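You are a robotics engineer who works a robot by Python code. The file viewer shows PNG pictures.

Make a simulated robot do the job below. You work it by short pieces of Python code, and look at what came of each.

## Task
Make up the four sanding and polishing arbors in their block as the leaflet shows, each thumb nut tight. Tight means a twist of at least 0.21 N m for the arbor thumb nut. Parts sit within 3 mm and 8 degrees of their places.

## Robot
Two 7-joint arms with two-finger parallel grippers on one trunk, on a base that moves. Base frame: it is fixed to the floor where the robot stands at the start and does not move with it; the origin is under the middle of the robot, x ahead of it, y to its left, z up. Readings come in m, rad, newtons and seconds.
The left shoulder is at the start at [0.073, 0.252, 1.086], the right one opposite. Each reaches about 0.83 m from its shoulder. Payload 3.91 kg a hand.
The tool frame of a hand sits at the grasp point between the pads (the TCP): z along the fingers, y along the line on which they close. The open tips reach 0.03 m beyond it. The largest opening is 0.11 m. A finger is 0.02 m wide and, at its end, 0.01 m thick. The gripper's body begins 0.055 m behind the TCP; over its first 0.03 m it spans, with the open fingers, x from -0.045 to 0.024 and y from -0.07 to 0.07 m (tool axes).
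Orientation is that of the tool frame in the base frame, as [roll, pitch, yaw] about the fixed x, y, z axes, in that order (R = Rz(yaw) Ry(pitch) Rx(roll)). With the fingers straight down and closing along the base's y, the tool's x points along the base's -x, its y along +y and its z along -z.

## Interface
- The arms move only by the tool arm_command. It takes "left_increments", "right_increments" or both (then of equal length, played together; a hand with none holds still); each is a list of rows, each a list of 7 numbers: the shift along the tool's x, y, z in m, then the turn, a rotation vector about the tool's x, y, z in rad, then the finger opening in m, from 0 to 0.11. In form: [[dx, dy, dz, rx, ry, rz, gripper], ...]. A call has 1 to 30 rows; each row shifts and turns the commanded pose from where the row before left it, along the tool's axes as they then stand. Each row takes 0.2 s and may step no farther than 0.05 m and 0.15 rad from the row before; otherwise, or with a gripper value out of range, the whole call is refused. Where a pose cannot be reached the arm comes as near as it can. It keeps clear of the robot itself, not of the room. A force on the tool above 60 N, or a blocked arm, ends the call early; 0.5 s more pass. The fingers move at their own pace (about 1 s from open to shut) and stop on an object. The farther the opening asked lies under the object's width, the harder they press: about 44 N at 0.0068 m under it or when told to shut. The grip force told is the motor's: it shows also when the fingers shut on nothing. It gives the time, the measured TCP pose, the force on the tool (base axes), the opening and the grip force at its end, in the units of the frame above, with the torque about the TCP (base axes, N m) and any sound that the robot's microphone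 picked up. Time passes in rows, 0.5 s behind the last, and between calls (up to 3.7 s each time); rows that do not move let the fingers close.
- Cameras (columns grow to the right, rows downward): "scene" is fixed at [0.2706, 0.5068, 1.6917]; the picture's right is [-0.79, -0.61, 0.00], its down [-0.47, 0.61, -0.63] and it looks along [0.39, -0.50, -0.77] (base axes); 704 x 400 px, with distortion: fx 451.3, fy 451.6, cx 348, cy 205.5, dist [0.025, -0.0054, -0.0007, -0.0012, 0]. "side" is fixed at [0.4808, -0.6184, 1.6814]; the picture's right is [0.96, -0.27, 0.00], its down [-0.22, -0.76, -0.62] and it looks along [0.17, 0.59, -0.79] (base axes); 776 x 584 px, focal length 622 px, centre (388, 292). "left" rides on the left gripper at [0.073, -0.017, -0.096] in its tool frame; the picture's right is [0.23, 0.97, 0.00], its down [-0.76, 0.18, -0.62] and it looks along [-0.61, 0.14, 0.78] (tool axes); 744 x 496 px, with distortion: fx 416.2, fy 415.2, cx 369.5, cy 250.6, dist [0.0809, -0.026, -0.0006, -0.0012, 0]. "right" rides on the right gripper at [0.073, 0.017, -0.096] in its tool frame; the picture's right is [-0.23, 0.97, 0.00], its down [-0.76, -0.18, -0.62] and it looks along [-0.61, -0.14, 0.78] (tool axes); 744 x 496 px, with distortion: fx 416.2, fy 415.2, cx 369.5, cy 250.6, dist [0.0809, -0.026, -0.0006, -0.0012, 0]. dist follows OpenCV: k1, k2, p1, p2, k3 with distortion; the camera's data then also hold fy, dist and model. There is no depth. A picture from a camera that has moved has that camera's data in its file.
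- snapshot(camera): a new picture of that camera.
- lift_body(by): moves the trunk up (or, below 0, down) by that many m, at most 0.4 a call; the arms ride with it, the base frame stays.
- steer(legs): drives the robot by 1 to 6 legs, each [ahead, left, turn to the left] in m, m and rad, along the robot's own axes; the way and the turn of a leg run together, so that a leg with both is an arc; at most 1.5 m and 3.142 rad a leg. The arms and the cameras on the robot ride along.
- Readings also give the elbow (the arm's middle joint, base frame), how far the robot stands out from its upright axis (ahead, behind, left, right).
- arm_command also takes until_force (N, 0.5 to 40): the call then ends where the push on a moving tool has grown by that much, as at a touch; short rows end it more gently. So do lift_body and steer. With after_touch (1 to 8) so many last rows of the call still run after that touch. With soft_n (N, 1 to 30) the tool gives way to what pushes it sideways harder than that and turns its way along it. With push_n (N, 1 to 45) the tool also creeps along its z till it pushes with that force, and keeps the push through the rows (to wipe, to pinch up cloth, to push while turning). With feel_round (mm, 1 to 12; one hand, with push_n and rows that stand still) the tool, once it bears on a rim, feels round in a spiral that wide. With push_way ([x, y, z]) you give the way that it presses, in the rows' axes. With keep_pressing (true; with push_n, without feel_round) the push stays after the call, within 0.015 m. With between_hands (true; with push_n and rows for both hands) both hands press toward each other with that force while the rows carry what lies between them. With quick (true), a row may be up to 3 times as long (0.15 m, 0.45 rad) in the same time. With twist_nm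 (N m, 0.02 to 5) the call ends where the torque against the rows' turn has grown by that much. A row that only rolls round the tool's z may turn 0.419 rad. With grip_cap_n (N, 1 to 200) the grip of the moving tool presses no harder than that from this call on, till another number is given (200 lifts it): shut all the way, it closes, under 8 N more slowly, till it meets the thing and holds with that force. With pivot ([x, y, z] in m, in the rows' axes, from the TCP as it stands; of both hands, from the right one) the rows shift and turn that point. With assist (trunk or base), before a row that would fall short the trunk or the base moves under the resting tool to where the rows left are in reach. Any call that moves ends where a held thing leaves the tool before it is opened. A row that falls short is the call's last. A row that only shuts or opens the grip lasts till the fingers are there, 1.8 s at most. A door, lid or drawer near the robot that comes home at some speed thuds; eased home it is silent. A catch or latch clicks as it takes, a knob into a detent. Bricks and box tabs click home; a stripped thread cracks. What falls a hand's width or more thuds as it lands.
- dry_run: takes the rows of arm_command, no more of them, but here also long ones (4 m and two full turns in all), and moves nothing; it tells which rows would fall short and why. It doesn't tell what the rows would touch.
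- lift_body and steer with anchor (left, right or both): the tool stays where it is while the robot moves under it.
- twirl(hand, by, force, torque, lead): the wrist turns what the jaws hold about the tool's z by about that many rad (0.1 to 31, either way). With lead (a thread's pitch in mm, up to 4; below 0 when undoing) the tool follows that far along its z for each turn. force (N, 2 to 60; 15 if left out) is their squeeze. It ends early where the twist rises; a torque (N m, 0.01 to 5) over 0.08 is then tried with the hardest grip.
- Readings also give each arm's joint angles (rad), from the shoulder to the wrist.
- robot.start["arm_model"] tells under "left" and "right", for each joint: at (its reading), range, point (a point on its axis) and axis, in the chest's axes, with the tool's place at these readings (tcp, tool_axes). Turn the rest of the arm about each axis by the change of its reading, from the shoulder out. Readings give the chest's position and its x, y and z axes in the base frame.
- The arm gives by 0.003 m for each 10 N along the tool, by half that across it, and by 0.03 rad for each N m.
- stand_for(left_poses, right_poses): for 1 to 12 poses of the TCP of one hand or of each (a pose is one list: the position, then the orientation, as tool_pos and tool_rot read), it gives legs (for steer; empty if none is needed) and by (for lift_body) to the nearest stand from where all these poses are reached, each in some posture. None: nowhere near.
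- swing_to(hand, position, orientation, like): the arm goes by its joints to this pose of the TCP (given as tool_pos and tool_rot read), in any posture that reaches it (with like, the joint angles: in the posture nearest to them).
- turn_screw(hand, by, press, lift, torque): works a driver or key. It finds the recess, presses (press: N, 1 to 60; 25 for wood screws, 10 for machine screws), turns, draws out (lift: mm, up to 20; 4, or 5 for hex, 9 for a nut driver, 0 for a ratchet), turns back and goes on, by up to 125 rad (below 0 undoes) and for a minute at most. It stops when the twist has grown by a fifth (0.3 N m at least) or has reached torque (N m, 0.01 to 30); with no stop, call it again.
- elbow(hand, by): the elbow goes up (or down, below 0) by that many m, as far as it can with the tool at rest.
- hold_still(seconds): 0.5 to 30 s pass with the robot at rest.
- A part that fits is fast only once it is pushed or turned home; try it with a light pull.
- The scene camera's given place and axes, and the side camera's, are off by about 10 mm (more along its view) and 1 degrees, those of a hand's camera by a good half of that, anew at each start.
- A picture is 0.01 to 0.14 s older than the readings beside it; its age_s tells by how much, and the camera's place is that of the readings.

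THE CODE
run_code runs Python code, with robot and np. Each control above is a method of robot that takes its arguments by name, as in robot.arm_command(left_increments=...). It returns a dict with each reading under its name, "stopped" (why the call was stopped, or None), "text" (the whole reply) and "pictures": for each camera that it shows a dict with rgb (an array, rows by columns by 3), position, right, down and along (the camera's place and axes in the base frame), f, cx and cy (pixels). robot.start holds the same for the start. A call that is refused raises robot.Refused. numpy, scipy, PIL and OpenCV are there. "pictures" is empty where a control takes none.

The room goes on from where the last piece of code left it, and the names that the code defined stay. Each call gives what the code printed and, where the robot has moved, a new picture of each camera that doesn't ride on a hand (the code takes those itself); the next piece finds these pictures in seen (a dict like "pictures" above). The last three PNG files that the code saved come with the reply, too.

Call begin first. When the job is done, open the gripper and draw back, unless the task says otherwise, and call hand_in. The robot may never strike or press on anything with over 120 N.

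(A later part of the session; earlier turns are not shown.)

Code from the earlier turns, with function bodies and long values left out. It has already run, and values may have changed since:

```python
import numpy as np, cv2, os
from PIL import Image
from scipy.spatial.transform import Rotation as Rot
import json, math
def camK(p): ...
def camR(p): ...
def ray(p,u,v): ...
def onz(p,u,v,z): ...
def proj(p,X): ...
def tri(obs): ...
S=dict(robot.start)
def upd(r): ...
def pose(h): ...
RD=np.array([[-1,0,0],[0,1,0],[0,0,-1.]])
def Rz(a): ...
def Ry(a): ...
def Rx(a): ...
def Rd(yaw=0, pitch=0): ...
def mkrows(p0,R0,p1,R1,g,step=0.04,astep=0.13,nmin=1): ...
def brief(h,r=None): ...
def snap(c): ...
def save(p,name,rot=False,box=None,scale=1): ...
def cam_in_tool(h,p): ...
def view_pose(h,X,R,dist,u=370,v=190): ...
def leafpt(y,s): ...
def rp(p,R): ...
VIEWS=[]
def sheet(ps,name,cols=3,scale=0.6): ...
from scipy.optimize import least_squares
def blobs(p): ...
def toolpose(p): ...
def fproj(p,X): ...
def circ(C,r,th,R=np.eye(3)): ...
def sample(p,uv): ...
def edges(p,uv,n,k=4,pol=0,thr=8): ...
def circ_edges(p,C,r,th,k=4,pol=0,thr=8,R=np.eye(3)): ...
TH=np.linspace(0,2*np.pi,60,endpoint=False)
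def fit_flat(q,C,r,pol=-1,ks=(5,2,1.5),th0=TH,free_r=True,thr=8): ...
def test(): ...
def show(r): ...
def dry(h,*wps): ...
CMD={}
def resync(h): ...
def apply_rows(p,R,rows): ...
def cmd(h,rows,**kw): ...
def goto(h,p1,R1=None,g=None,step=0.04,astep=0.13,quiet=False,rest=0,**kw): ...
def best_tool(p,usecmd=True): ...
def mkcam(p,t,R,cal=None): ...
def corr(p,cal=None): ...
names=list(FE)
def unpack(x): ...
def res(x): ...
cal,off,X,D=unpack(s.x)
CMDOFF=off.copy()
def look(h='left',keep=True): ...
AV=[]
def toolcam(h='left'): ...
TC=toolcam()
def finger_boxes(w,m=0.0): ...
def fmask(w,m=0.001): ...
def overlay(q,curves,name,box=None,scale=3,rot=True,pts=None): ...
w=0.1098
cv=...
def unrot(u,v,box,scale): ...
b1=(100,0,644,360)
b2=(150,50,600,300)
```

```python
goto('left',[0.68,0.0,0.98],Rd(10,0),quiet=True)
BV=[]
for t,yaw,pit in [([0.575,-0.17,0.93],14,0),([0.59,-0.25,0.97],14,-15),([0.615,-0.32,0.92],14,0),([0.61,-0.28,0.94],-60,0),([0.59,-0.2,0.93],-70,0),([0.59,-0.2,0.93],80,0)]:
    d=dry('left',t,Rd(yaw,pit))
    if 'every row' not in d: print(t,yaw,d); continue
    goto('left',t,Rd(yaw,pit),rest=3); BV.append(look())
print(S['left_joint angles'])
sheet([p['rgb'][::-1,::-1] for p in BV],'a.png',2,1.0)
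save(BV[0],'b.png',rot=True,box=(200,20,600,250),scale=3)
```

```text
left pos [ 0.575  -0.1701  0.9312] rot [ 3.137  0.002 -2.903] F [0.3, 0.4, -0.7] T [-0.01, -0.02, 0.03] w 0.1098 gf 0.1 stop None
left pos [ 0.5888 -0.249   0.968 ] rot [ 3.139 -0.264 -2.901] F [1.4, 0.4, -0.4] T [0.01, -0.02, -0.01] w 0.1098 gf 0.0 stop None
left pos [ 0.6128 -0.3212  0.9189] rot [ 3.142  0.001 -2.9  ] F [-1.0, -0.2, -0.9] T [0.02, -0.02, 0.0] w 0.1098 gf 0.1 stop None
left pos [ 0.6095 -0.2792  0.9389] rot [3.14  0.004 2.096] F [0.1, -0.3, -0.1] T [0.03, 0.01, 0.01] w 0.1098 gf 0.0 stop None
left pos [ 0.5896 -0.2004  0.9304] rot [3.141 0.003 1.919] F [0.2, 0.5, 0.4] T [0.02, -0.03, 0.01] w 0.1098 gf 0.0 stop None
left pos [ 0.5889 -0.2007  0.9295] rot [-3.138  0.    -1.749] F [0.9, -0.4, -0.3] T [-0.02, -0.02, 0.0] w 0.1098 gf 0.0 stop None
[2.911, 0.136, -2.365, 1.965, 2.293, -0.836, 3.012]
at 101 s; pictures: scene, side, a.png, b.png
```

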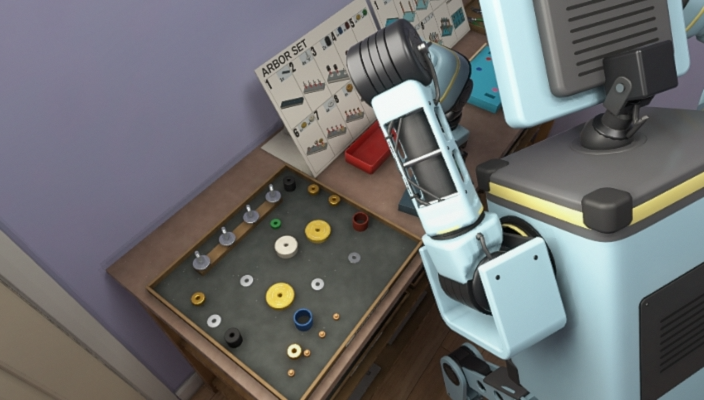

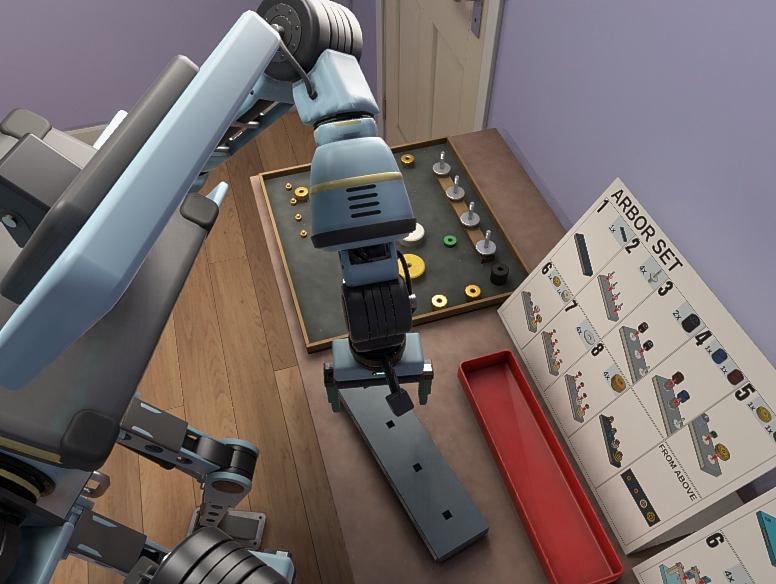

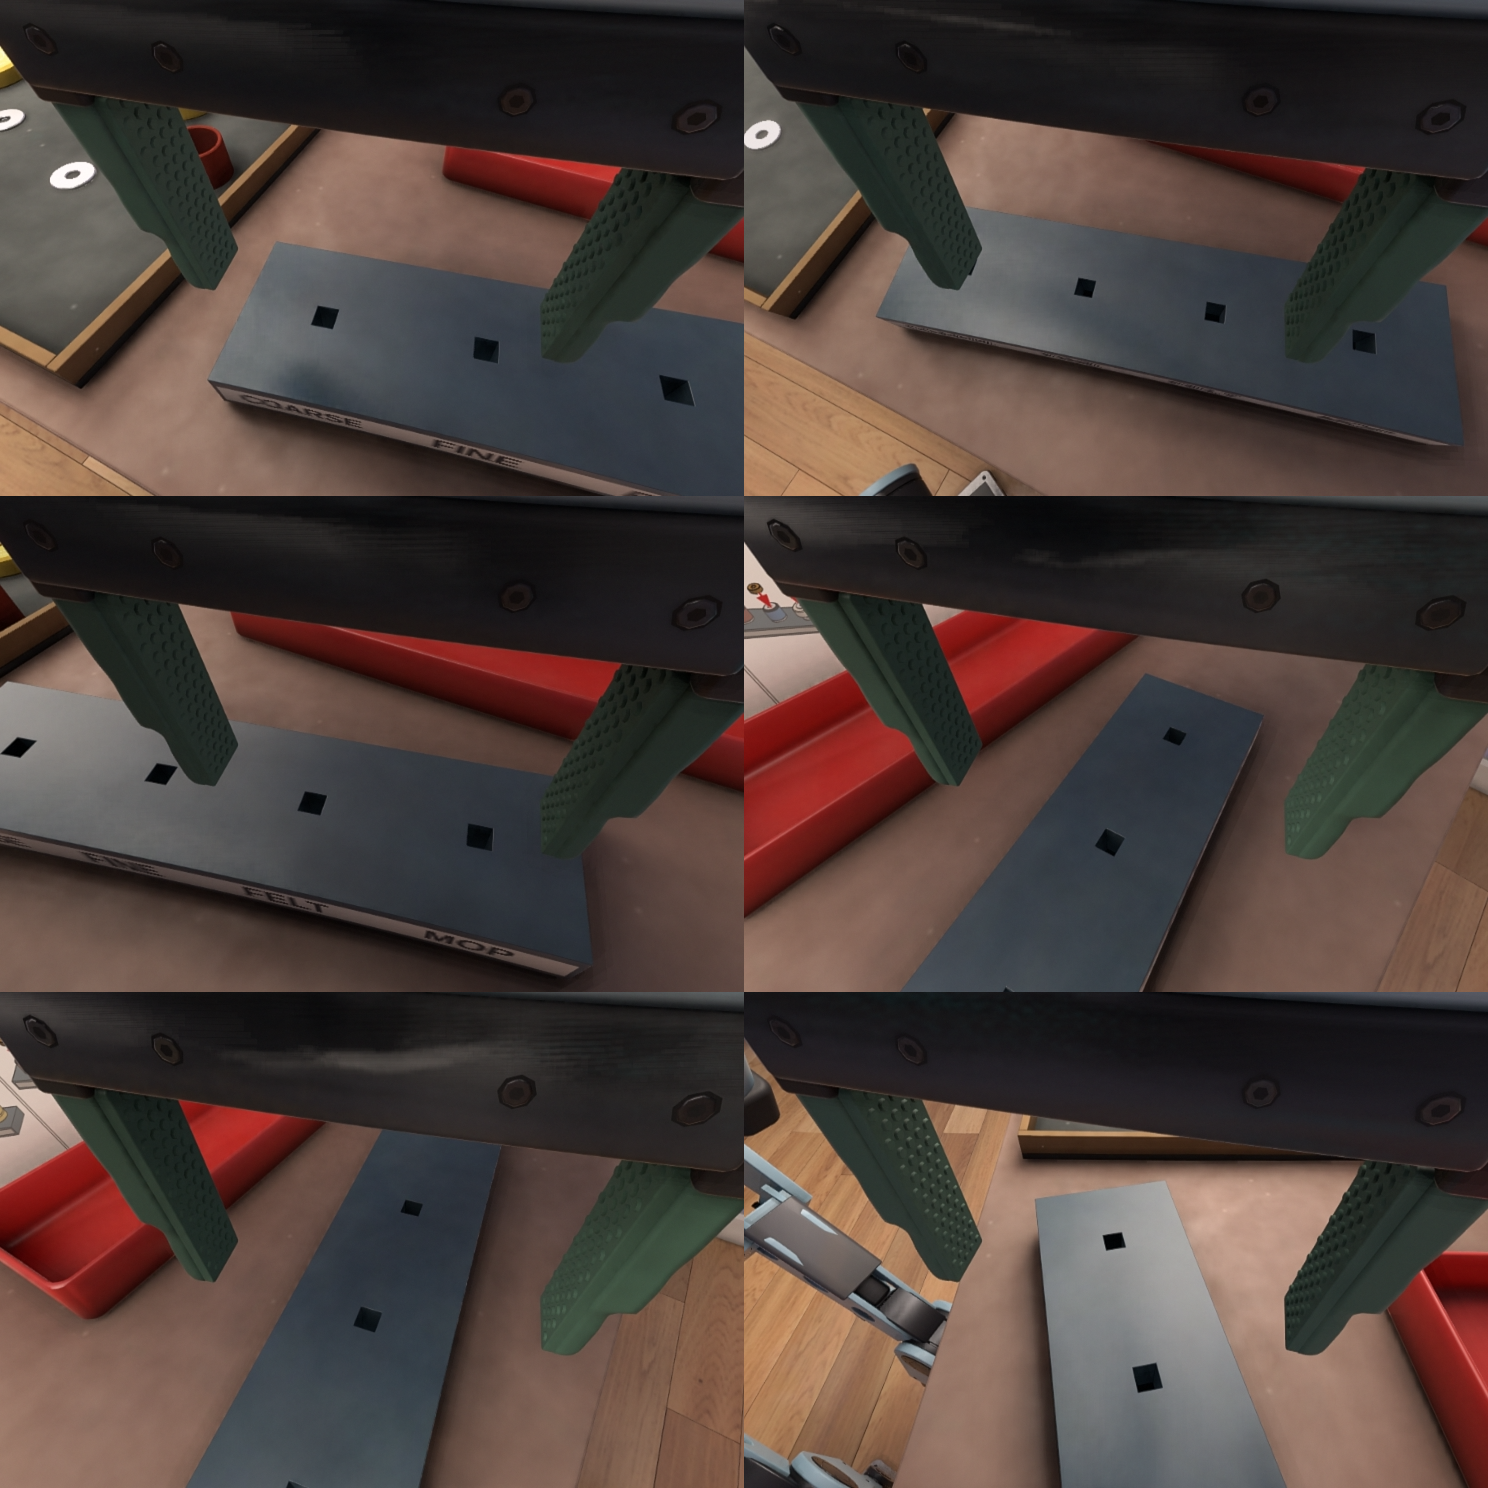

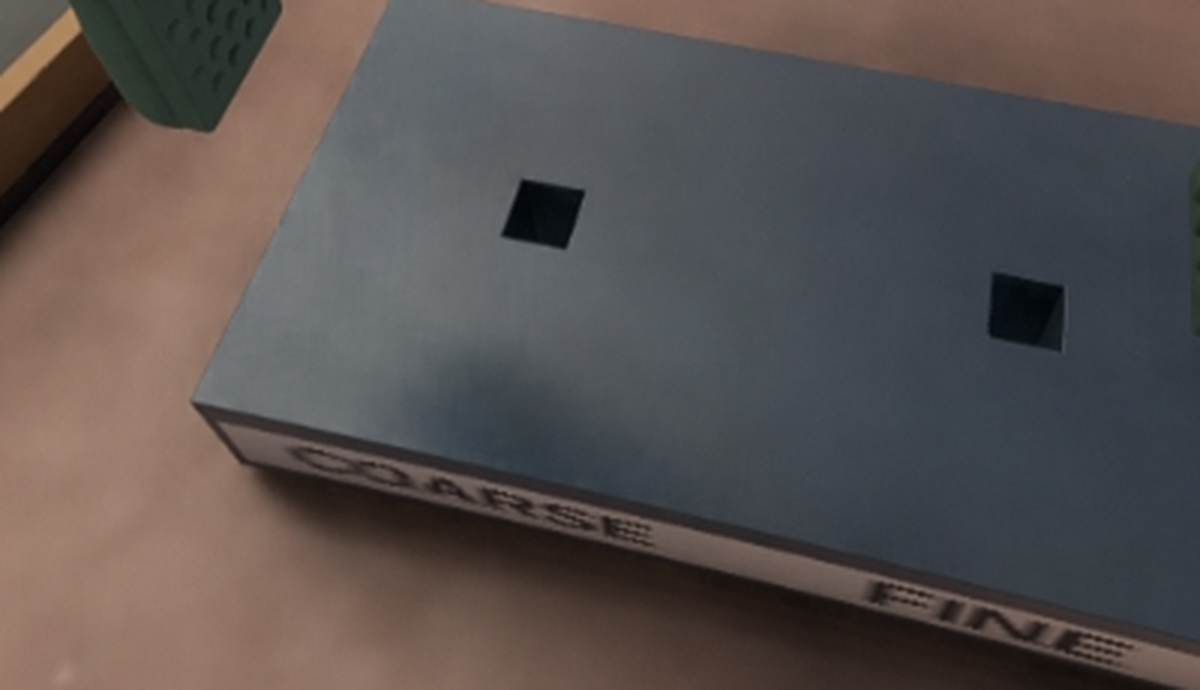

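```python
goto('left',[0.62,-0.12,0.98],Rd(14,0),quiet=True); print(S['left_joint angles'])
def get_edges(q,X,T,k,thr=5,mask=True,pol=None,O=None):
    uv=fproj(q,X); t=fproj(q,X+T*1e-4)-uv; n=np.c_[t[:,1],-t[:,0]]; n/=np.linalg.norm(n,axis=1)[:,None]+1e-12
    e,ok=edges(q,uv,n,k,0,thr)
    ok&=((X-q['position'])@q['along']>0.02)
    if mask is not False:
        M=q.get('_m')
        if M is None: M=q['_m']=fmask(q['w'])
        if mask is not True: M=M|mask
        iu=np.clip(np.round(uv).astype(int),[0,0],[743,495]); ok&=~M[iu[:,1],iu[:,0]]
    return e,n,ok
def fit_model(views,model,x0,free,ks=(5,2.5,1.5),sig=0.0005,thr=5,mask=True,prior=None,verbose=False):
    x=np.array(x0,float); free=list(free); nv=len(views); D=np.zeros((nv,3)); pv=sig>0 and nv>1
    for k in ks:
        E=[]
        for q,d in zip(views,D):
            X,T=model(x,q); E.append(get_edges(q,X+d,T,k,thr,mask))
        def res(z):
            xx=x.copy(); xx[free]=z[:len(free)]; DD=z[len(free):].reshape(-1,3) if pv else D
            r=[(((fproj(q,model(xx,q)[0]+d)-e)*n).sum(1))[ok] for q,d,(e,n,ok) in zip(views,DD,E)]
            if pv: r.append(DD.ravel()/sig*0.6)
            if prior: r.append(np.array([(xx[i]-m)/sg*0.6 for i,m,sg in prior]))
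            return np.concatenate(r)
        z0=np.r_[x[free],D.ravel()] if pv else x[free]
        s=least_squares(res,z0,loss='cauchy',f_scale=max(0.4,k/5),x_scale=1e-3,diff_step=None)
        x[free]=s.x[:len(free)]
        if pv: D=s.x[len(free):].reshape(-1,3)
    n=sum(e[2].sum() for e in E); info=dict(n=int(n),med=float(np.median(np.abs(s.fun[:n]))),inl=float(np.mean(np.abs(s.fun[:n])<0.7)),D=D,E=E)
    return x,info
def seg(a,b,n,m=0.12):
    a=np.array(a,float);b=np.array(b,float); s=np.linspace(m,1-m,n)[:,None]; return a+(b-a)*s, np.tile((b-a)/np.linalg.norm(b-a),(n,1))
def cat(l): return np.vstack([a for a,b in l]),np.vstack([b for a,b in l])
def holeC(x,i): # i=0 COARSE ... 3 MOP
    R=Rz(np.degrees(x[3])); return np.array(x[:3])+R@np.array([0,(1.5-i)*x[4],0])
def block_model(x,q,holes=(0,1,2,3),outline=True):
    R=Rz(np.degrees(x[3])); l=[]; a=x[5]/2
    for i in holes:
        c=holeC(x,i); P=[c+R@np.array([sx*a,sy*a,0]) for sx,sy in[(1,1),(-1,1),(-1,-1),(1,-1)]]
        l+=[seg(P[j],P[(j+1)%4],8,0.15) for j in range(4)]
    if outline:
        P=[np.array(x[:3])+R@np.array([sx*x[6]/2,sy*x[7]/2,0]) for sx,sy in[(1,1),(-1,1),(-1,-1),(1,-1)]]
        l+=[seg(P[j],P[(j+1)%4],40 if j%2 else 14,0.04) for j in range(4)]
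    return cat(l)
ur=lambda u,v:(743-u,495-v)
H1,_=tri([(BV[0],*ur(325,317)),(BV[2],*ur(19,747-496)),(BV[5],*ur(1114-744,1241-992))]);print(H1,_)
H4,_=tri([(BV[1],*ur(1364-744,342)),(BV[2],*ur(480,837-496)),(BV[3],*ur(1174-744,736-496))]);print(H4,_)
c1=onz(BV[0],*ur(208,380),H1[2]);c2=onz(BV[0],*ur(276,241),H1[2]);c3=onz(BV[2],*ur(592,963-496),H1[2]);print(c1,c2,c3,np.linalg.norm(c1-c2),np.linalg.norm(c1-c3))
d=H1-H4
x0=[*((H1+H4)/2),math.atan2(-d[0],d[1]),np.linalg.norm(d)/3,0.011,np.linalg.norm(c1-c2),np.linalg.norm(c1-c3)]
BLK,info=fit_model(BV,block_model,x0,range(8),thr=3); print(BLK*1000,np.degrees(BLK[3]),info['n'],info['med'],info['inl'],info['D']*1000)
print([holeC(BLK,i) for i in range(4)])
X,T=block_model(BLK,BV[0]); overlay(BV[0],[],'a.png',box=(200,20,600,280),pts=fproj(BV[0],X+info['D'][0]))
```

```text
[2.66, 0.648, -1.936, 2.084, 1.946, -1.358, 1.974]
[ 0.5825 -0.1378  0.8443] [0.0007, 0.0012, 0.0005]
[ 0.6387 -0.36    0.8441] [0.001, 0.0005, 0.0011]
[ 0.5344 -0.1085  0.8443] [ 0.6122 -0.0883  0.8443] [ 0.61   -0.409   0.8443] 0.080399852938504 0.3098975860327934
[ 610.4968 -248.6927  845.7711  250.9864   76.1342   10.7008   79.8247  310.3963] 14.380460452895589 845 0.17019939509207896 0.9159763313609467 [[ 0.7018 -0.1638  0.0957]
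 [-1.18   -0.615  -0.3485]
 [-0.9628 -0.0312 -0.9145]
 [ 0.0116  0.6351  0.2618]
 [-0.1081  0.0371  0.6219]
 [ 0.554   0.1574 -0.83  ]]
[array([ 0.5821, -0.1381,  0.8458]), array([ 0.601 , -0.2118,  0.8458]), array([ 0.62  , -0.2856,  0.8458]), array([ 0.6389, -0.3593,  0.8458])]
at 103 s; pictures: scene, side, a.png
```

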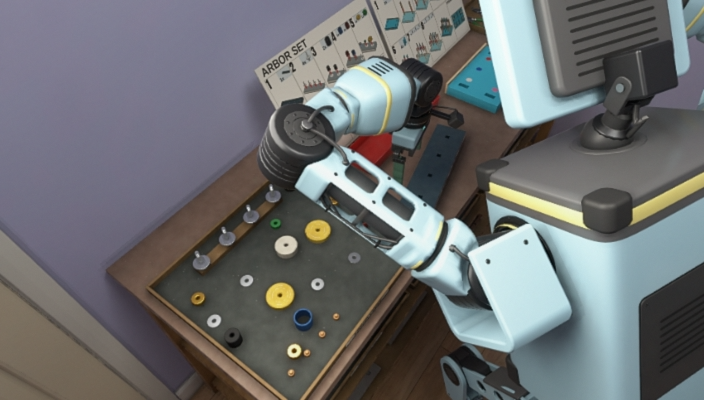

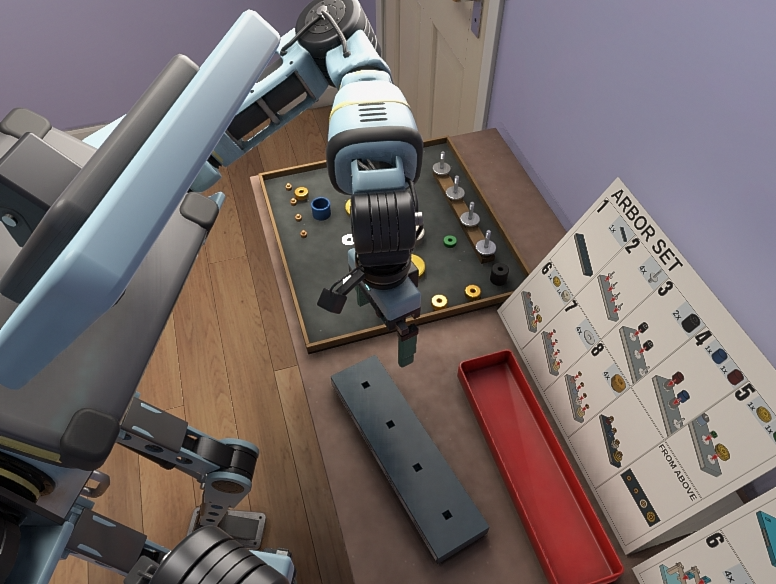

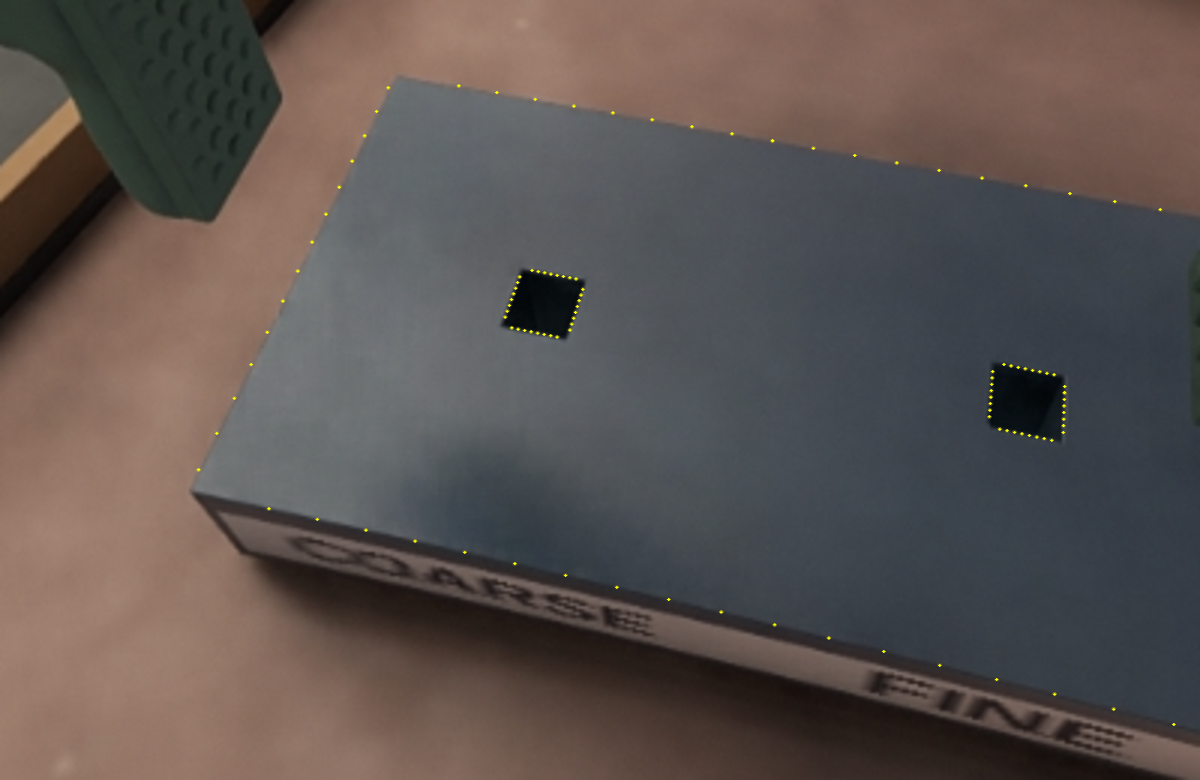

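```python
def arc(C,r,q,part,n=30,R=np.eye(3),mg=12):
    # part: 'near' (towards the camera), 'far', 'all'
    d=R.T@(q['position']-np.array(C)); a0=math.atan2(d[1],d[0]); dist=math.hypot(d[0],d[1])
    half=math.acos(min(0.95,r/max(dist,1e-6))); m=math.radians(mg)
    if part=='near': th=a0+np.linspace(-half+m,half-m,n)
    elif part=='far': th=a0+np.linspace(half+m,2*np.pi-half-m,n)
    elif part=='all': th=a0+np.linspace(0,2*np.pi,2*n,endpoint=False)
    else: th=a0+np.radians(np.concatenate([np.linspace(a,b,n) for a,b in part]))
    return circ(C,r,th,R), np.c_[-np.sin(th),np.cos(th),0*th]@R.T
def sides(C,r,z0,z1,q,n=10,R=np.eye(3),m=0.1):
    d=R.T@(q['position']-np.array(C)); a0=math.atan2(d[1],d[0]); dist=math.hypot(d[0],d[1]); half=math.acos(min(0.95,r/max(dist,1e-6)))
    l=[]
    for s in(1,-1):
        o=np.array([r*math.cos(a0+s*half),r*math.sin(a0+s*half),0])
        l.append(seg(np.array(C)+R@(o+[0,0,z0]),np.array(C)+R@(o+[0,0,z1]),n,m))
    return cat(l)
EZ=np.array([0,0,1.])
def arbor_model(x,q):
    C=np.array(x[:3]); r,t,rs,L=x[3:7]
    return cat([arc(C,r,q,[(95,160),(200,265)],15),arc(C-EZ*t,r,q,'near',25),sides(C,rs,0.012,L-0.003,q,10),arc(C+EZ*(L-0.0005),rs-0.0004,q,'far',10)])
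ARB=[]
for C in [(0.853,0.3038),(0.8563,0.229),(0.860,0.153),(0.863,0.0773)]:
    vs=[q for q in AV if (lambda u:30<u[0]<714 and 30<u[1]<320)(fproj(q,[*C,0.85])[0])]
    x,info=fit_model(vs,arbor_model,[*C,0.8503,0.018,0.004,0.004,0.0387],range(7),ks=(4,2,1.5))
    print(len(vs),x*1000,info['n'],round(info['med'],2),round(info['inl'],2)); ARB.append(x)
    if C[1]==0.153:
        ims=[]
        for q,d in list(zip(vs,info['D']))[:6]:
            u=fproj(q,x[:3]+[0,0,0.012])[0]; ims.append(overlay(q,[],None,box=(int(u[0])-70,int(u[1])-80,int(u[0])+70,int(u[1])+80),pts=fproj(q,arbor_model(x,q)[0]+d)))
        sheet(ims,'a.png',3,1)
ARB=np.array(ARB); d=ARB[0]-ARB[3]; print(math.degrees(math.atan2(-d[0],d[1])))
```

```text
4 [853.606  304.0524 849.9439  17.6162   3.9022   3.7377  37.0726] 162 0.12 0.97
5 [858.0347 228.5884 850.313   17.5978   4.1433   3.8235  37.3758] 298 0.17 0.93
6 [861.0818 153.3685 850.0797  17.4801   4.2595   3.8413  37.554 ] 407 0.24 0.86
5 [863.7346  77.0558 850.4674  17.0416   4.5497   3.9617  37.5599] 326 0.26 0.85
2.5548481295745975
at 103 s; pictures: a.png
```

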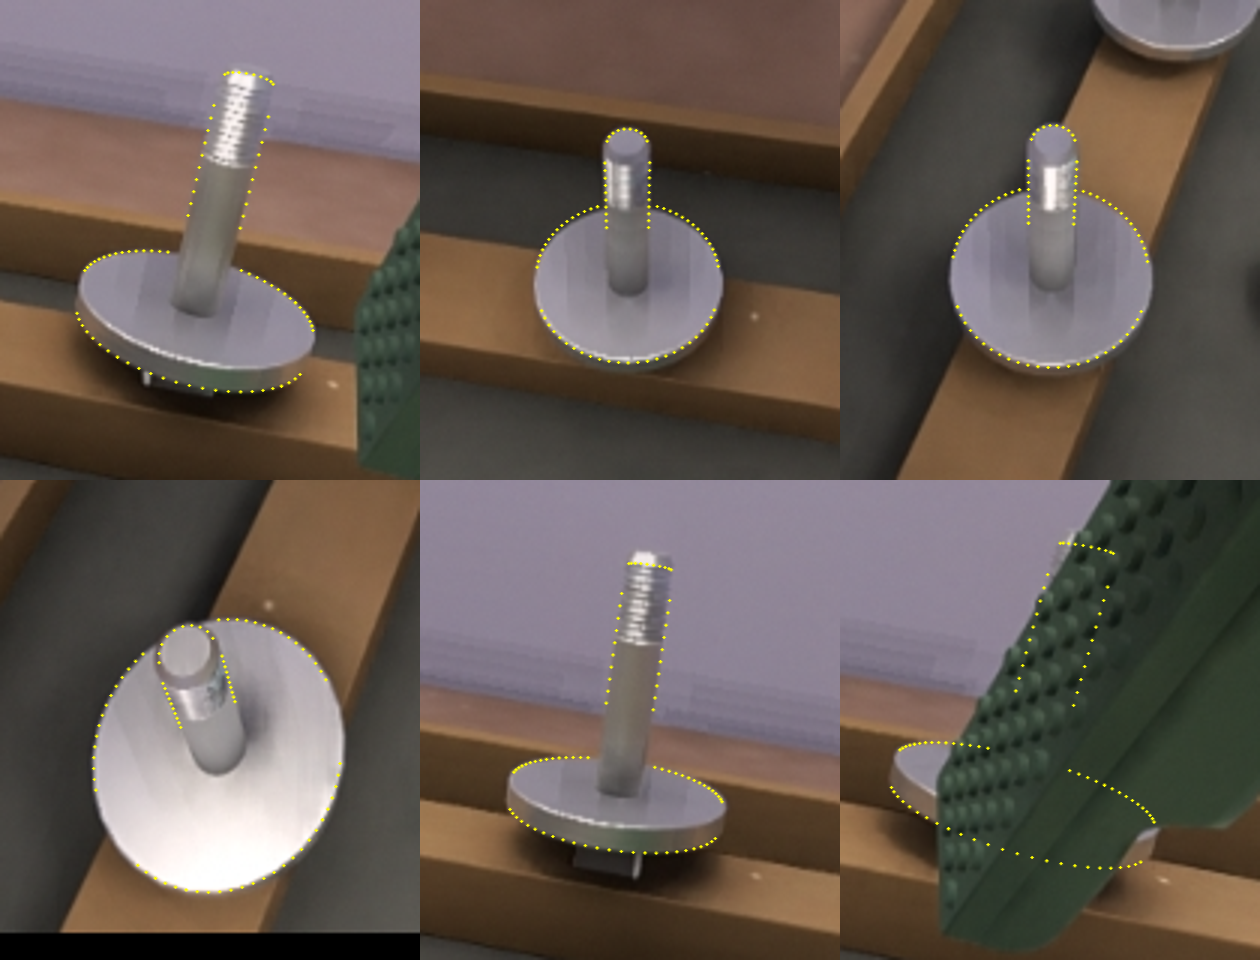

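```python
def arbor_model(x,q):
    C=np.array(x[:3]); r,t,rs,L=x[3:7]
    return cat([arc(C,r,q,[(95,160),(200,265)],20),arc(C,r-0.0002,q,[(-70,70)],16),arc(C-EZ*t,r,q,'near',16),sides(C,rs,0.012,L-0.003,q,10),arc(C+EZ*(L-0.001),rs,q,'far',6)])
ARB=[]
for C in [(0.853,0.3038),(0.8563,0.229),(0.860,0.153),(0.863,0.0773)]:
    vs=[q for q in AV if (lambda u:30<u[0]<714 and 30<u[1]<320 and not q['_m'][int(u[1]),int(u[0])])(fproj(q,[*C,0.85])[0])]
    x,info=fit_model(vs,arbor_model,[*C,0.8503,0.018,0.004,0.004,0.039],range(3),ks=(2,1.5))
    x,info=fit_model(vs,arbor_model,x,range(7),ks=(1.5,1.5,1.2))
    print(len(vs),x*1000,info['n'],round(info['med'],2),round(info['inl'],2)); ARB.append(x)
    if C[1]==0.153:
        ims=[]
        for q,d in list(zip(vs,info['D']))[:6]:
            u=fproj(q,x[:3]+[0,0,0.012])[0]; ims.append(overlay(q,[],None,box=(int(u[0])-70,int(u[1])-80,int(u[0])+70,int(u[1])+80),pts=fproj(q,arbor_model(x,q)[0]+d)))
        sheet(ims,'a.png',3,1)
ARB=np.array(ARB); d=ARB[0]-ARB[3]; print(math.degrees(math.atan2(-d[0],d[1])))
```

```text
2 [857.9938 306.3091 848.5912  18.3407   3.6941   3.8282  38.5312] 141 0.16 0.98
4 [856.8638 228.6079 849.8888  18.0899   3.6228   3.8813  38.3417] 305 0.16 0.97
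5 [860.19   152.7968 849.6911  18.1179   3.6194   3.7961  39.0665] 420 0.18 0.96
5 [863.0242  77.0535 849.7907  18.1988   3.5043   3.8176  39.9332] 354 0.19 0.97
1.2569956179114823
at 103 s; pictures: a.png
```

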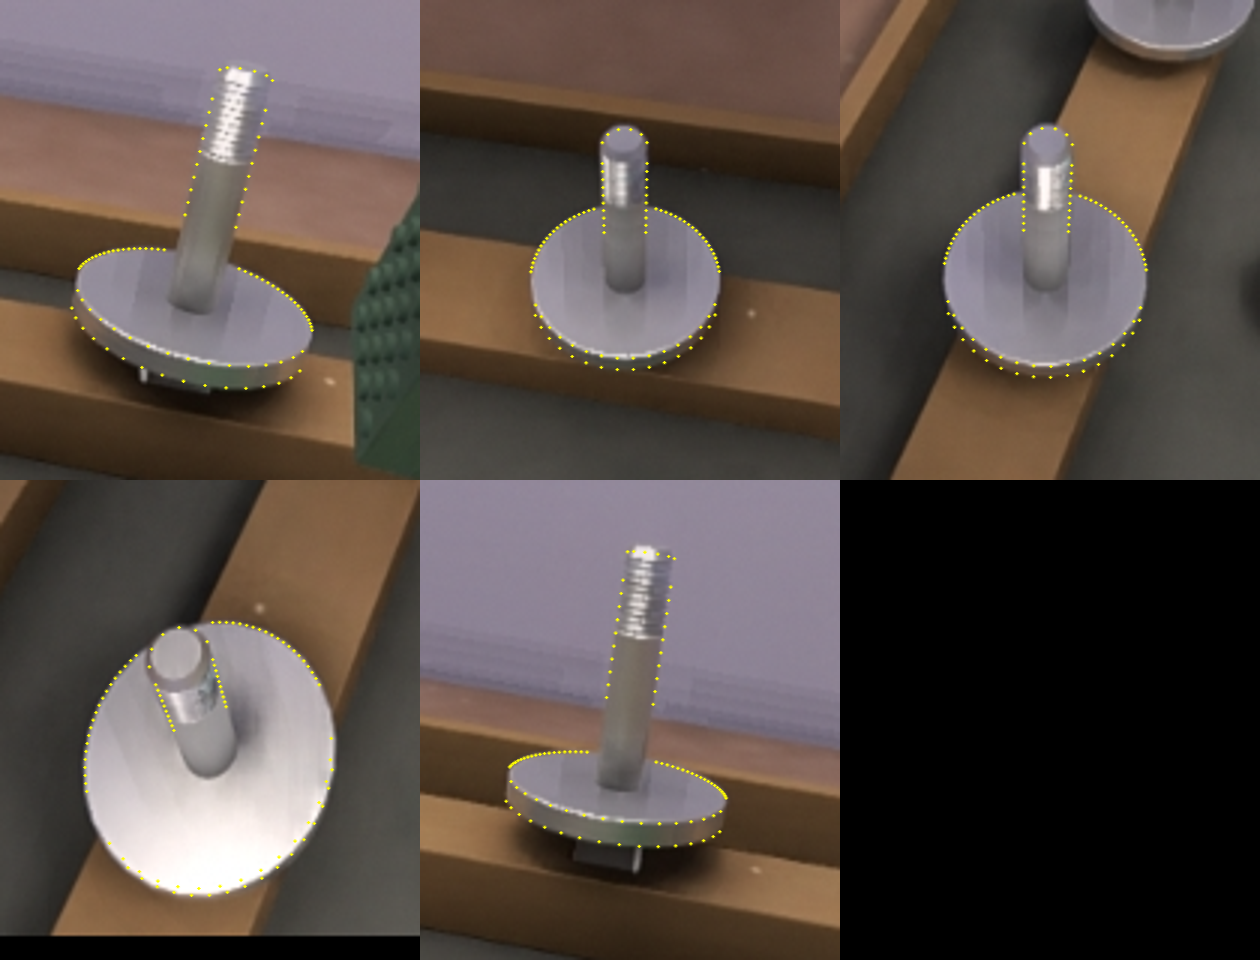

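```python
ARB[0,:3]=[0.8535,0.3045,0.8498]; RYAW=2.45
def look(h='left',keep=True,usecmd=True):
    p=dict(snap(h)); p['tool']=pose(h); p['h']=h; p['w']=S[h+'_grip_width']; p['cmd']=CMD[h]
    if h!='left': return p
    t,R=best_tool(p)
    if usecmd and np.linalg.norm(CMD[h][0]+CMDOFF-t)<0.0025: t=0.5*t+0.5*(CMD[h][0]+CMDOFF)
    q=mkcam(p,t,R)
    if keep: VIEWS.append(q)
    return q
def rel(d,g=None,rest=2,step=0.02,dR=None,**kw):
    p,R=CMD['left']
    return goto('left',p+np.array(d),R if dR is None else dR@R,g=g,step=step,rest=rest,quiet=True,**kw)
def togo(t,R=None,**kw):  # true position -> command
    return goto('left',np.array(t)-CMDOFF,R,**kw)
def grip(w,h='left',n=3,**kw):
    r=cmd(h,[[0,0,0,0,0,0,w]]*n,**kw); return r
def intool(q,X): t,R=q['T']; return R.T@(np.array(X)-t)
def showfit(q,model,x,name='a.png',c=None,half=110,scale=4):
    X=model(x,q)[0]; u=fproj(q,X.mean(0) if c is None else c)[0]
    return overlay(q,[],name,box=(int(u[0])-half,int(u[1])-half,int(u[0])+half,int(u[1])+half),pts=fproj(q,X),scale=scale)
AP=[0.0181,0.0036,0.0038,0.0395]
def arbor_approach(i):
    C=ARB[i,:3].copy()
    togo([C[0],C[1],0.97],Rd(RYAW),g=0.05,quiet=True)
    togo([C[0],C[1],0.93],rest=2,quiet=True)
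    for z in (0.93,0.883):
        q=look(); x,info=fit_model([q],arbor_model,[*C,*AP],range(2),ks=(4,2,1.5))
        x,info=fit_model([q],arbor_model,x,range(3),ks=(1.5,1.5),prior=[(2,C[2],0.0005)])
        d=x[:3]-q['T'][0]; print('fit',x[:3]*1000,'rel',d*1000,info['n'],round(info['med'],2),round(info['inl'],2))
        if z==0.93:
            rel([d[0],d[1],0],rest=0); rel([0,0,d[2]+0.0335],step=0.012,rest=3); brief('left')
    return q,x,d
q,x,d=arbor_approach(3); showfit(q,arbor_model,x)
```

```text
fit [862.9416  76.5484 849.7656] rel [  0.385    0.0601 -80.6498] 85 0.16 0.92
left pos [0.863  0.0771 0.8827] rot [-3.142  0.002 -3.1  ] F [0.7, 0.4, 1.0] T [-0.03, -0.03, 0.02] w 0.0501 gf 0.1 stop None
fit [862.8478  77.5979 849.5323] rel [ -0.2619   0.4763 -33.0314] 89 0.2 0.94
at 108 s; pictures: scene, side, a.png
```

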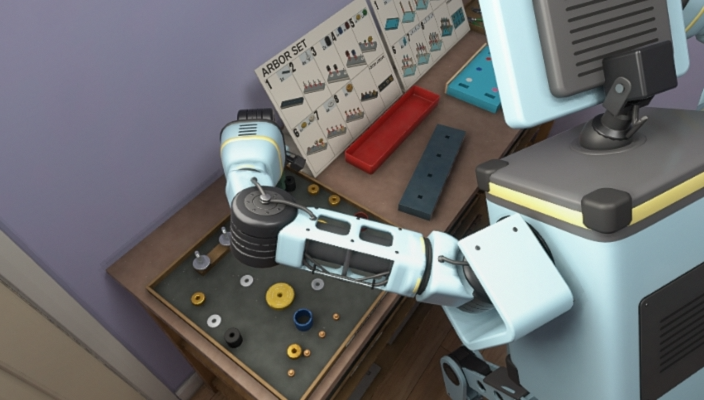

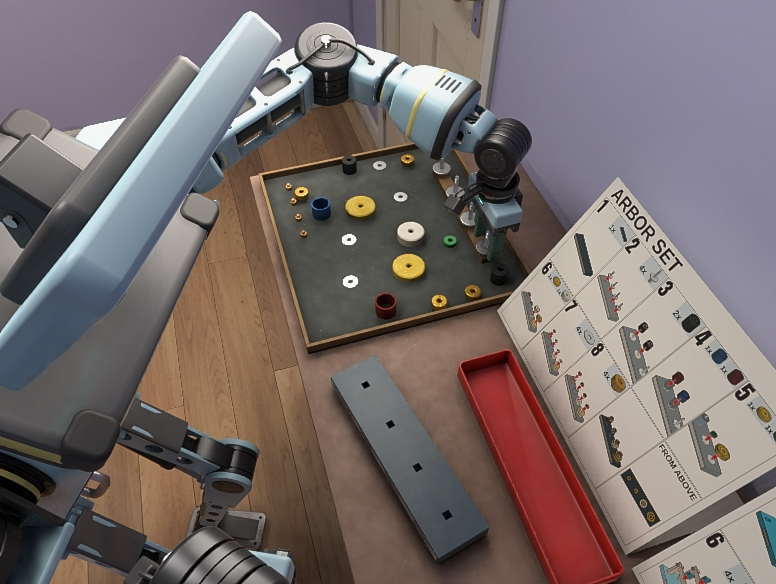

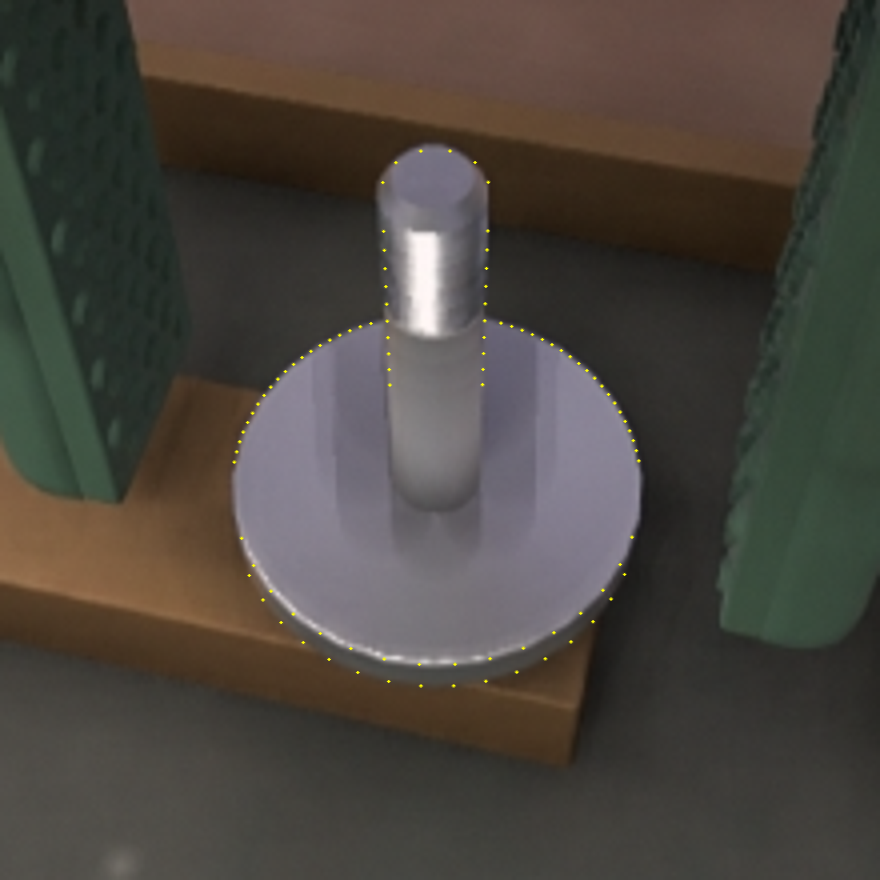

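```python
rel([d[0],d[1],0],g=0.016,rest=4)
grip(0.0,grip_cap_n=25,n=6); brief('left')
q1=look()
r=rel([0,0,0.02],step=0.004,until_force=10); brief('left')
q2=look()
sheet([np.array(Image.fromarray(p['rgb']).crop((250,60,490,330)))[::-1,::-1] for p in(q1,q2)],'a.png',2,3)
```

```text
left pos [0.8626 0.0772 0.8823] rot [-3.142  0.002 -3.1  ] F [-0.3, 0.3, 0.7] T [-0.02, 0.02, 0.02] w 0.0068 gf 34.5 stop None
left pos [0.8613 0.0794 0.9037] rot [-3.142  0.002 -3.1  ] F [0.0, 0.4, -0.1] T [0.02, 0.0, -0.02] w 0.0068 gf 33.8 stop None
at 113 s; pictures: scene, side, a.png
```

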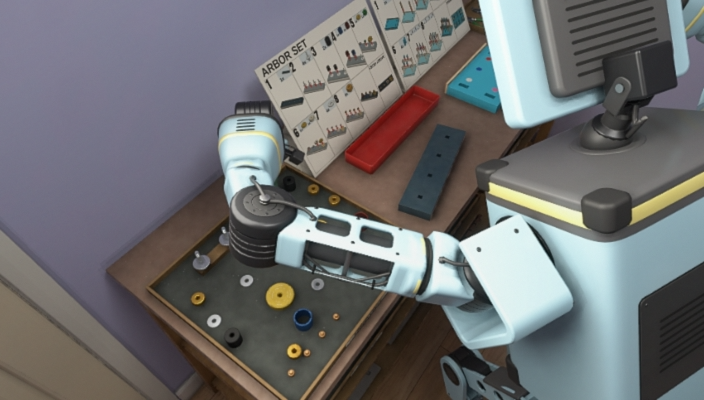

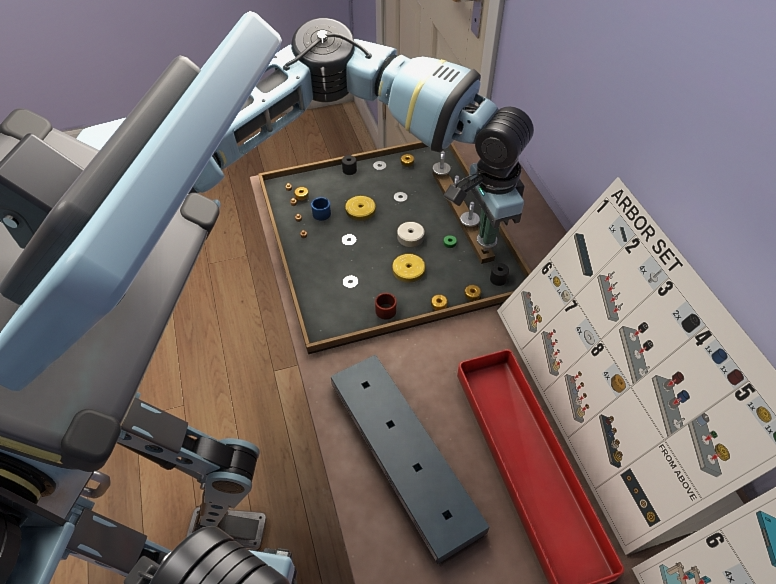

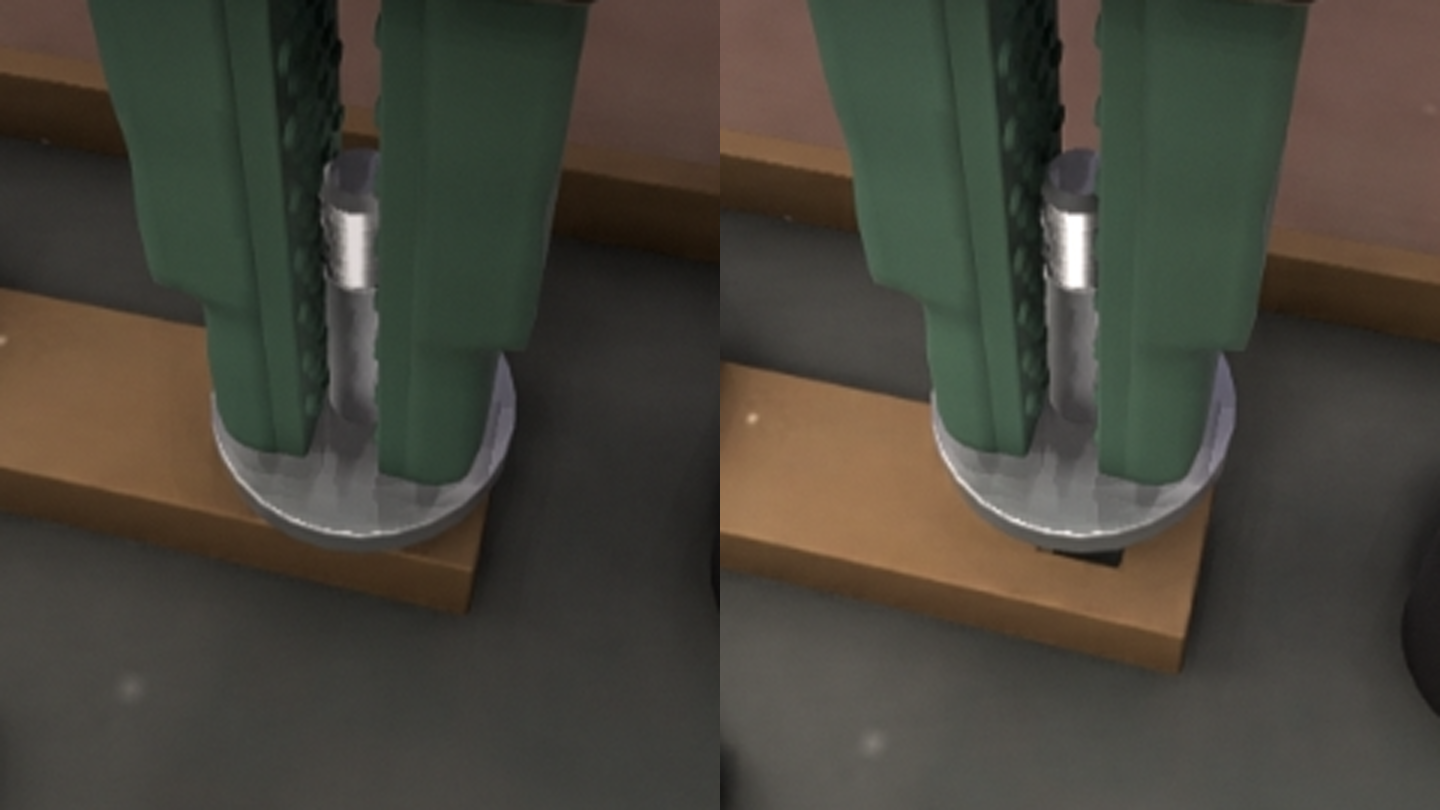

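```python
BYAW=np.degrees(BLK[3])
def held_cam(q):
    # camera in an upright frame that rides with the tool (origin TCP)
    p=dict(q); return mkcam(p,np.zeros(3),RD)
def held_arbor_model(x,q):
    C=np.array(x[:3]); r,t,rs,L=x[3:7]
    return cat([arc(C,r-0.0002,q,[(-70,70)],24),arc(C-EZ*t,r,q,'near',24),arc(C,r,q,[(88,110),(-110,-88)],6)])
def hull_mask(q,X,grow=4):
    M=np.zeros((496,744),np.uint8); cv2.fillConvexPoly(M,cv2.convexHull(np.round(fproj(q,X)).astype(np.int32)),1)
    return cv2.dilate(M,np.ones((2*grow+1,2*grow+1),np.uint8))>0
def cylpts(C,r,z0,z1): return np.vstack([circ(np.array(C)+EZ*z,r,TH) for z in(z0,z1)])
def h2w(q,xh): t,R=q['T']; return t+R@RD.T@np.array(xh[:3])
def fit_block(q,mask=True,holes=(0,1,2,3),ks=(5,2.5,1.5)):
    m=lambda x,q:block_model(x,q,holes)
    return fit_model([q],m,BLK,range(4),ks=ks,thr=3,mask=mask,prior=[(2,BLK[2],0.0003),(3,BLK[3],0.003)])
def arbor_measure(i,zh):
    q=look(); hq=held_cam(q)
    xa,ia=fit_model([hq],held_arbor_model,[0,0,zh,*AP],range(2),ks=(2,1.5,1.5))
    A=h2w(q,xa)
    xb,ib=fit_block(q,mask=hull_mask(q,cylpts(A,0.019,0,-0.005)))
    Ab=h2w(q,xa[:3]-EZ*0.024)
    d=holeC(xb,i)-Ab; t,R=q['T']; yaw=Rot.from_matrix(R@RD.T).as_rotvec(degrees=True)
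    print('held',xa[:3]*1000,ia['n'],round(ia['inl'],2),'| blk d',(xb[:3]-BLK[:3])*1000,round(np.degrees(xb[3]),2),ib['n'],round(ib['inl'],2),'| hole-tip',d*1000,'rot',yaw)
    X=np.vstack([block_model(xb,q)[0],[h2w(q,p) for p in held_arbor_model(xa,hq)[0]]])
    overlay(q,[],'a.png',box=(60,0,684,340),scale=2.2,pts=fproj(q,X))
    return q,d,xb
def arbor_carry(i):
    p,R=CMD['left']; goto('left',[p[0],p[1],0.97],quiet=True)
    H=holeC(BLK,i)
    goto('left',[0.70,-0.05,0.98],Rd(BYAW),quiet=True)
    togo([H[0],H[1],0.97],quiet=True)
    togo([H[0],H[1],H[2]+0.033+0.026+0.005],step=0.02,rest=3)
arbor_carry(3); q,d,xb=arbor_measure(3,-0.033)
```

```text
left pos [ 0.6366 -0.3585  0.9094] rot [-3.139  0.005 -2.895] F [0.3, 1.1, -0.3] T [0.01, 0.01, -0.02] w 0.0068 gf 34.1 stop None
held [  0.2648   0.4075 -33.    ] 22 0.91 | blk d [ 0.0047 -0.0344 -0.835 ] 14.44 122 0.86 | hole-tip [ 0.7695 -0.422  -7.5682] rot [-0.107  -0.2407 14.1276]
at 119 s; pictures: scene, side, a.png
```

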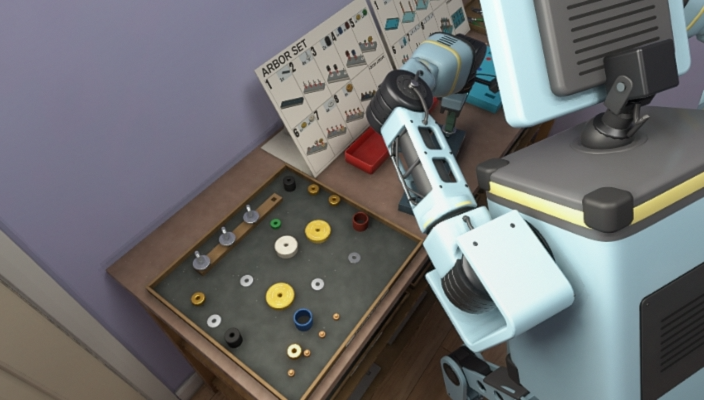

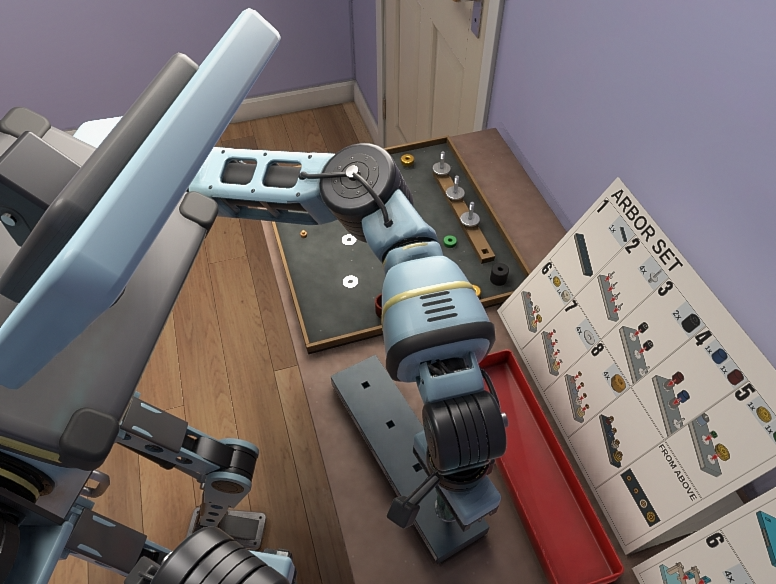

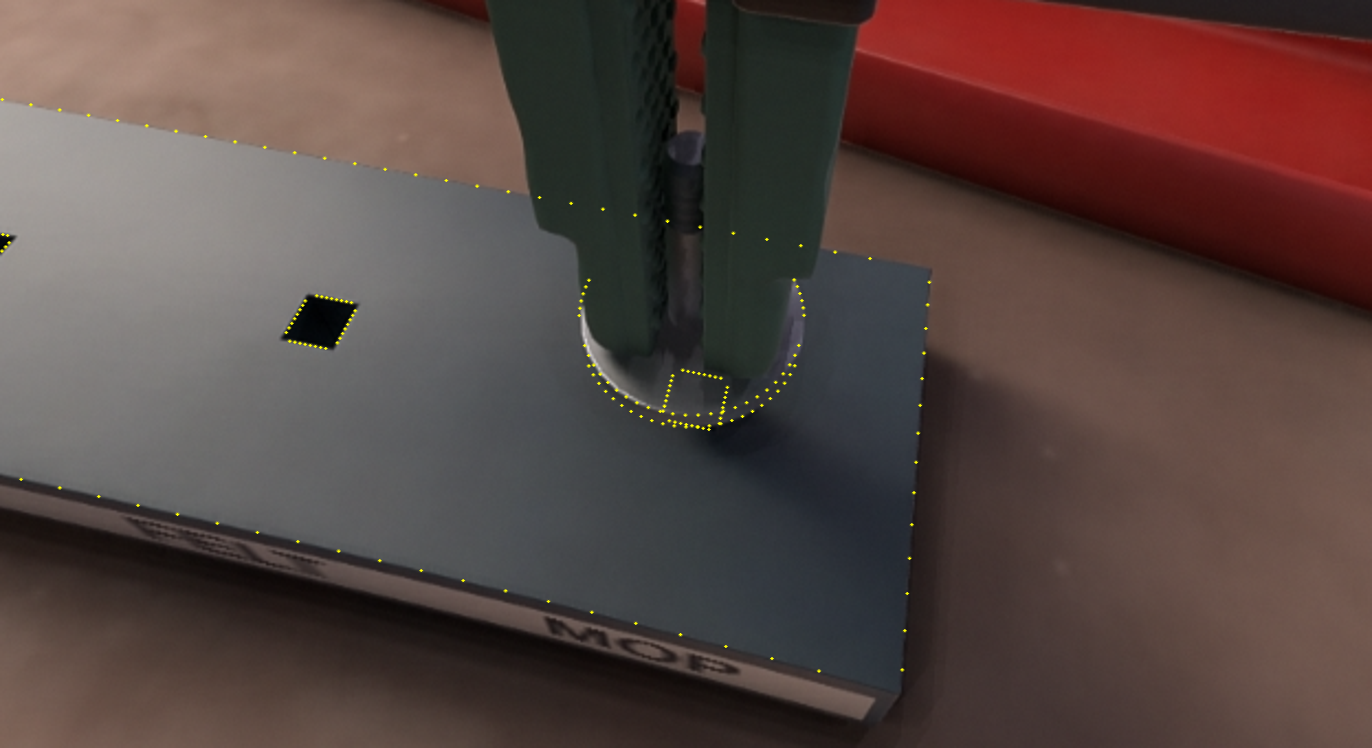

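```python
def held_fit(q,zh):
    xa,ia=fit_model([held_cam(q)],held_arbor_model,[0,0,zh,*AP],range(2),ks=(2,1.5,1.5)); print('held',xa[:3]*1000,ia['n'],round(ia['inl'],2)); return xa
held_fit(q1,-0.033); XA=held_fit(q2,-0.033)
def arbor_measure(i,xa,name='a.png'):
    q=look(); hq=held_cam(q); A=h2w(q,xa)
    xb,ib=fit_block(q,mask=hull_mask(q,cylpts(A,0.019,0,-0.005)))
    Ab=h2w(q,xa[:3]-EZ*0.024)
    d=holeC(xb,i)-Ab; t,R=q['T']; yaw=Rot.from_matrix(R@RD.T).as_rotvec(degrees=True)
    print('blk d',(xb[:3]-BLK[:3])*1000,round(np.degrees(xb[3]),2),ib['n'],round(ib['inl'],2),'| hole-tip',d*1000,'rot',yaw)
    X=np.vstack([block_model(xb,q)[0],[h2w(q,p) for p in held_arbor_model(xa,hq)[0]]])
    overlay(q,[],name,box=(60,0,684,340),scale=2.2,pts=fproj(q,X))
    return q,d,xb
q,d,xb=arbor_measure(3,XA)
rel([d[0],d[1],-0.003],rest=3); q,d,xb=arbor_measure(3,XA)
```

```text
held [  0.2218   0.4065 -33.    ] 35 0.97
held [  0.2259   0.3594 -33.    ] 34 0.91
blk d [ 0.0066 -0.0354 -0.8256] 14.44 122 0.88 | hole-tip [ 0.7949 -0.3675 -7.5587] rot [-0.107  -0.2407 14.1276]
blk d [ 0.8841 -0.1457 -0.7005] 14.4 122 0.89 | hole-tip [ 0.8523 -0.3286 -5.0384] rot [-0.073  -0.276  14.1246]
at 120 s; pictures: scene, side, a.png
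```

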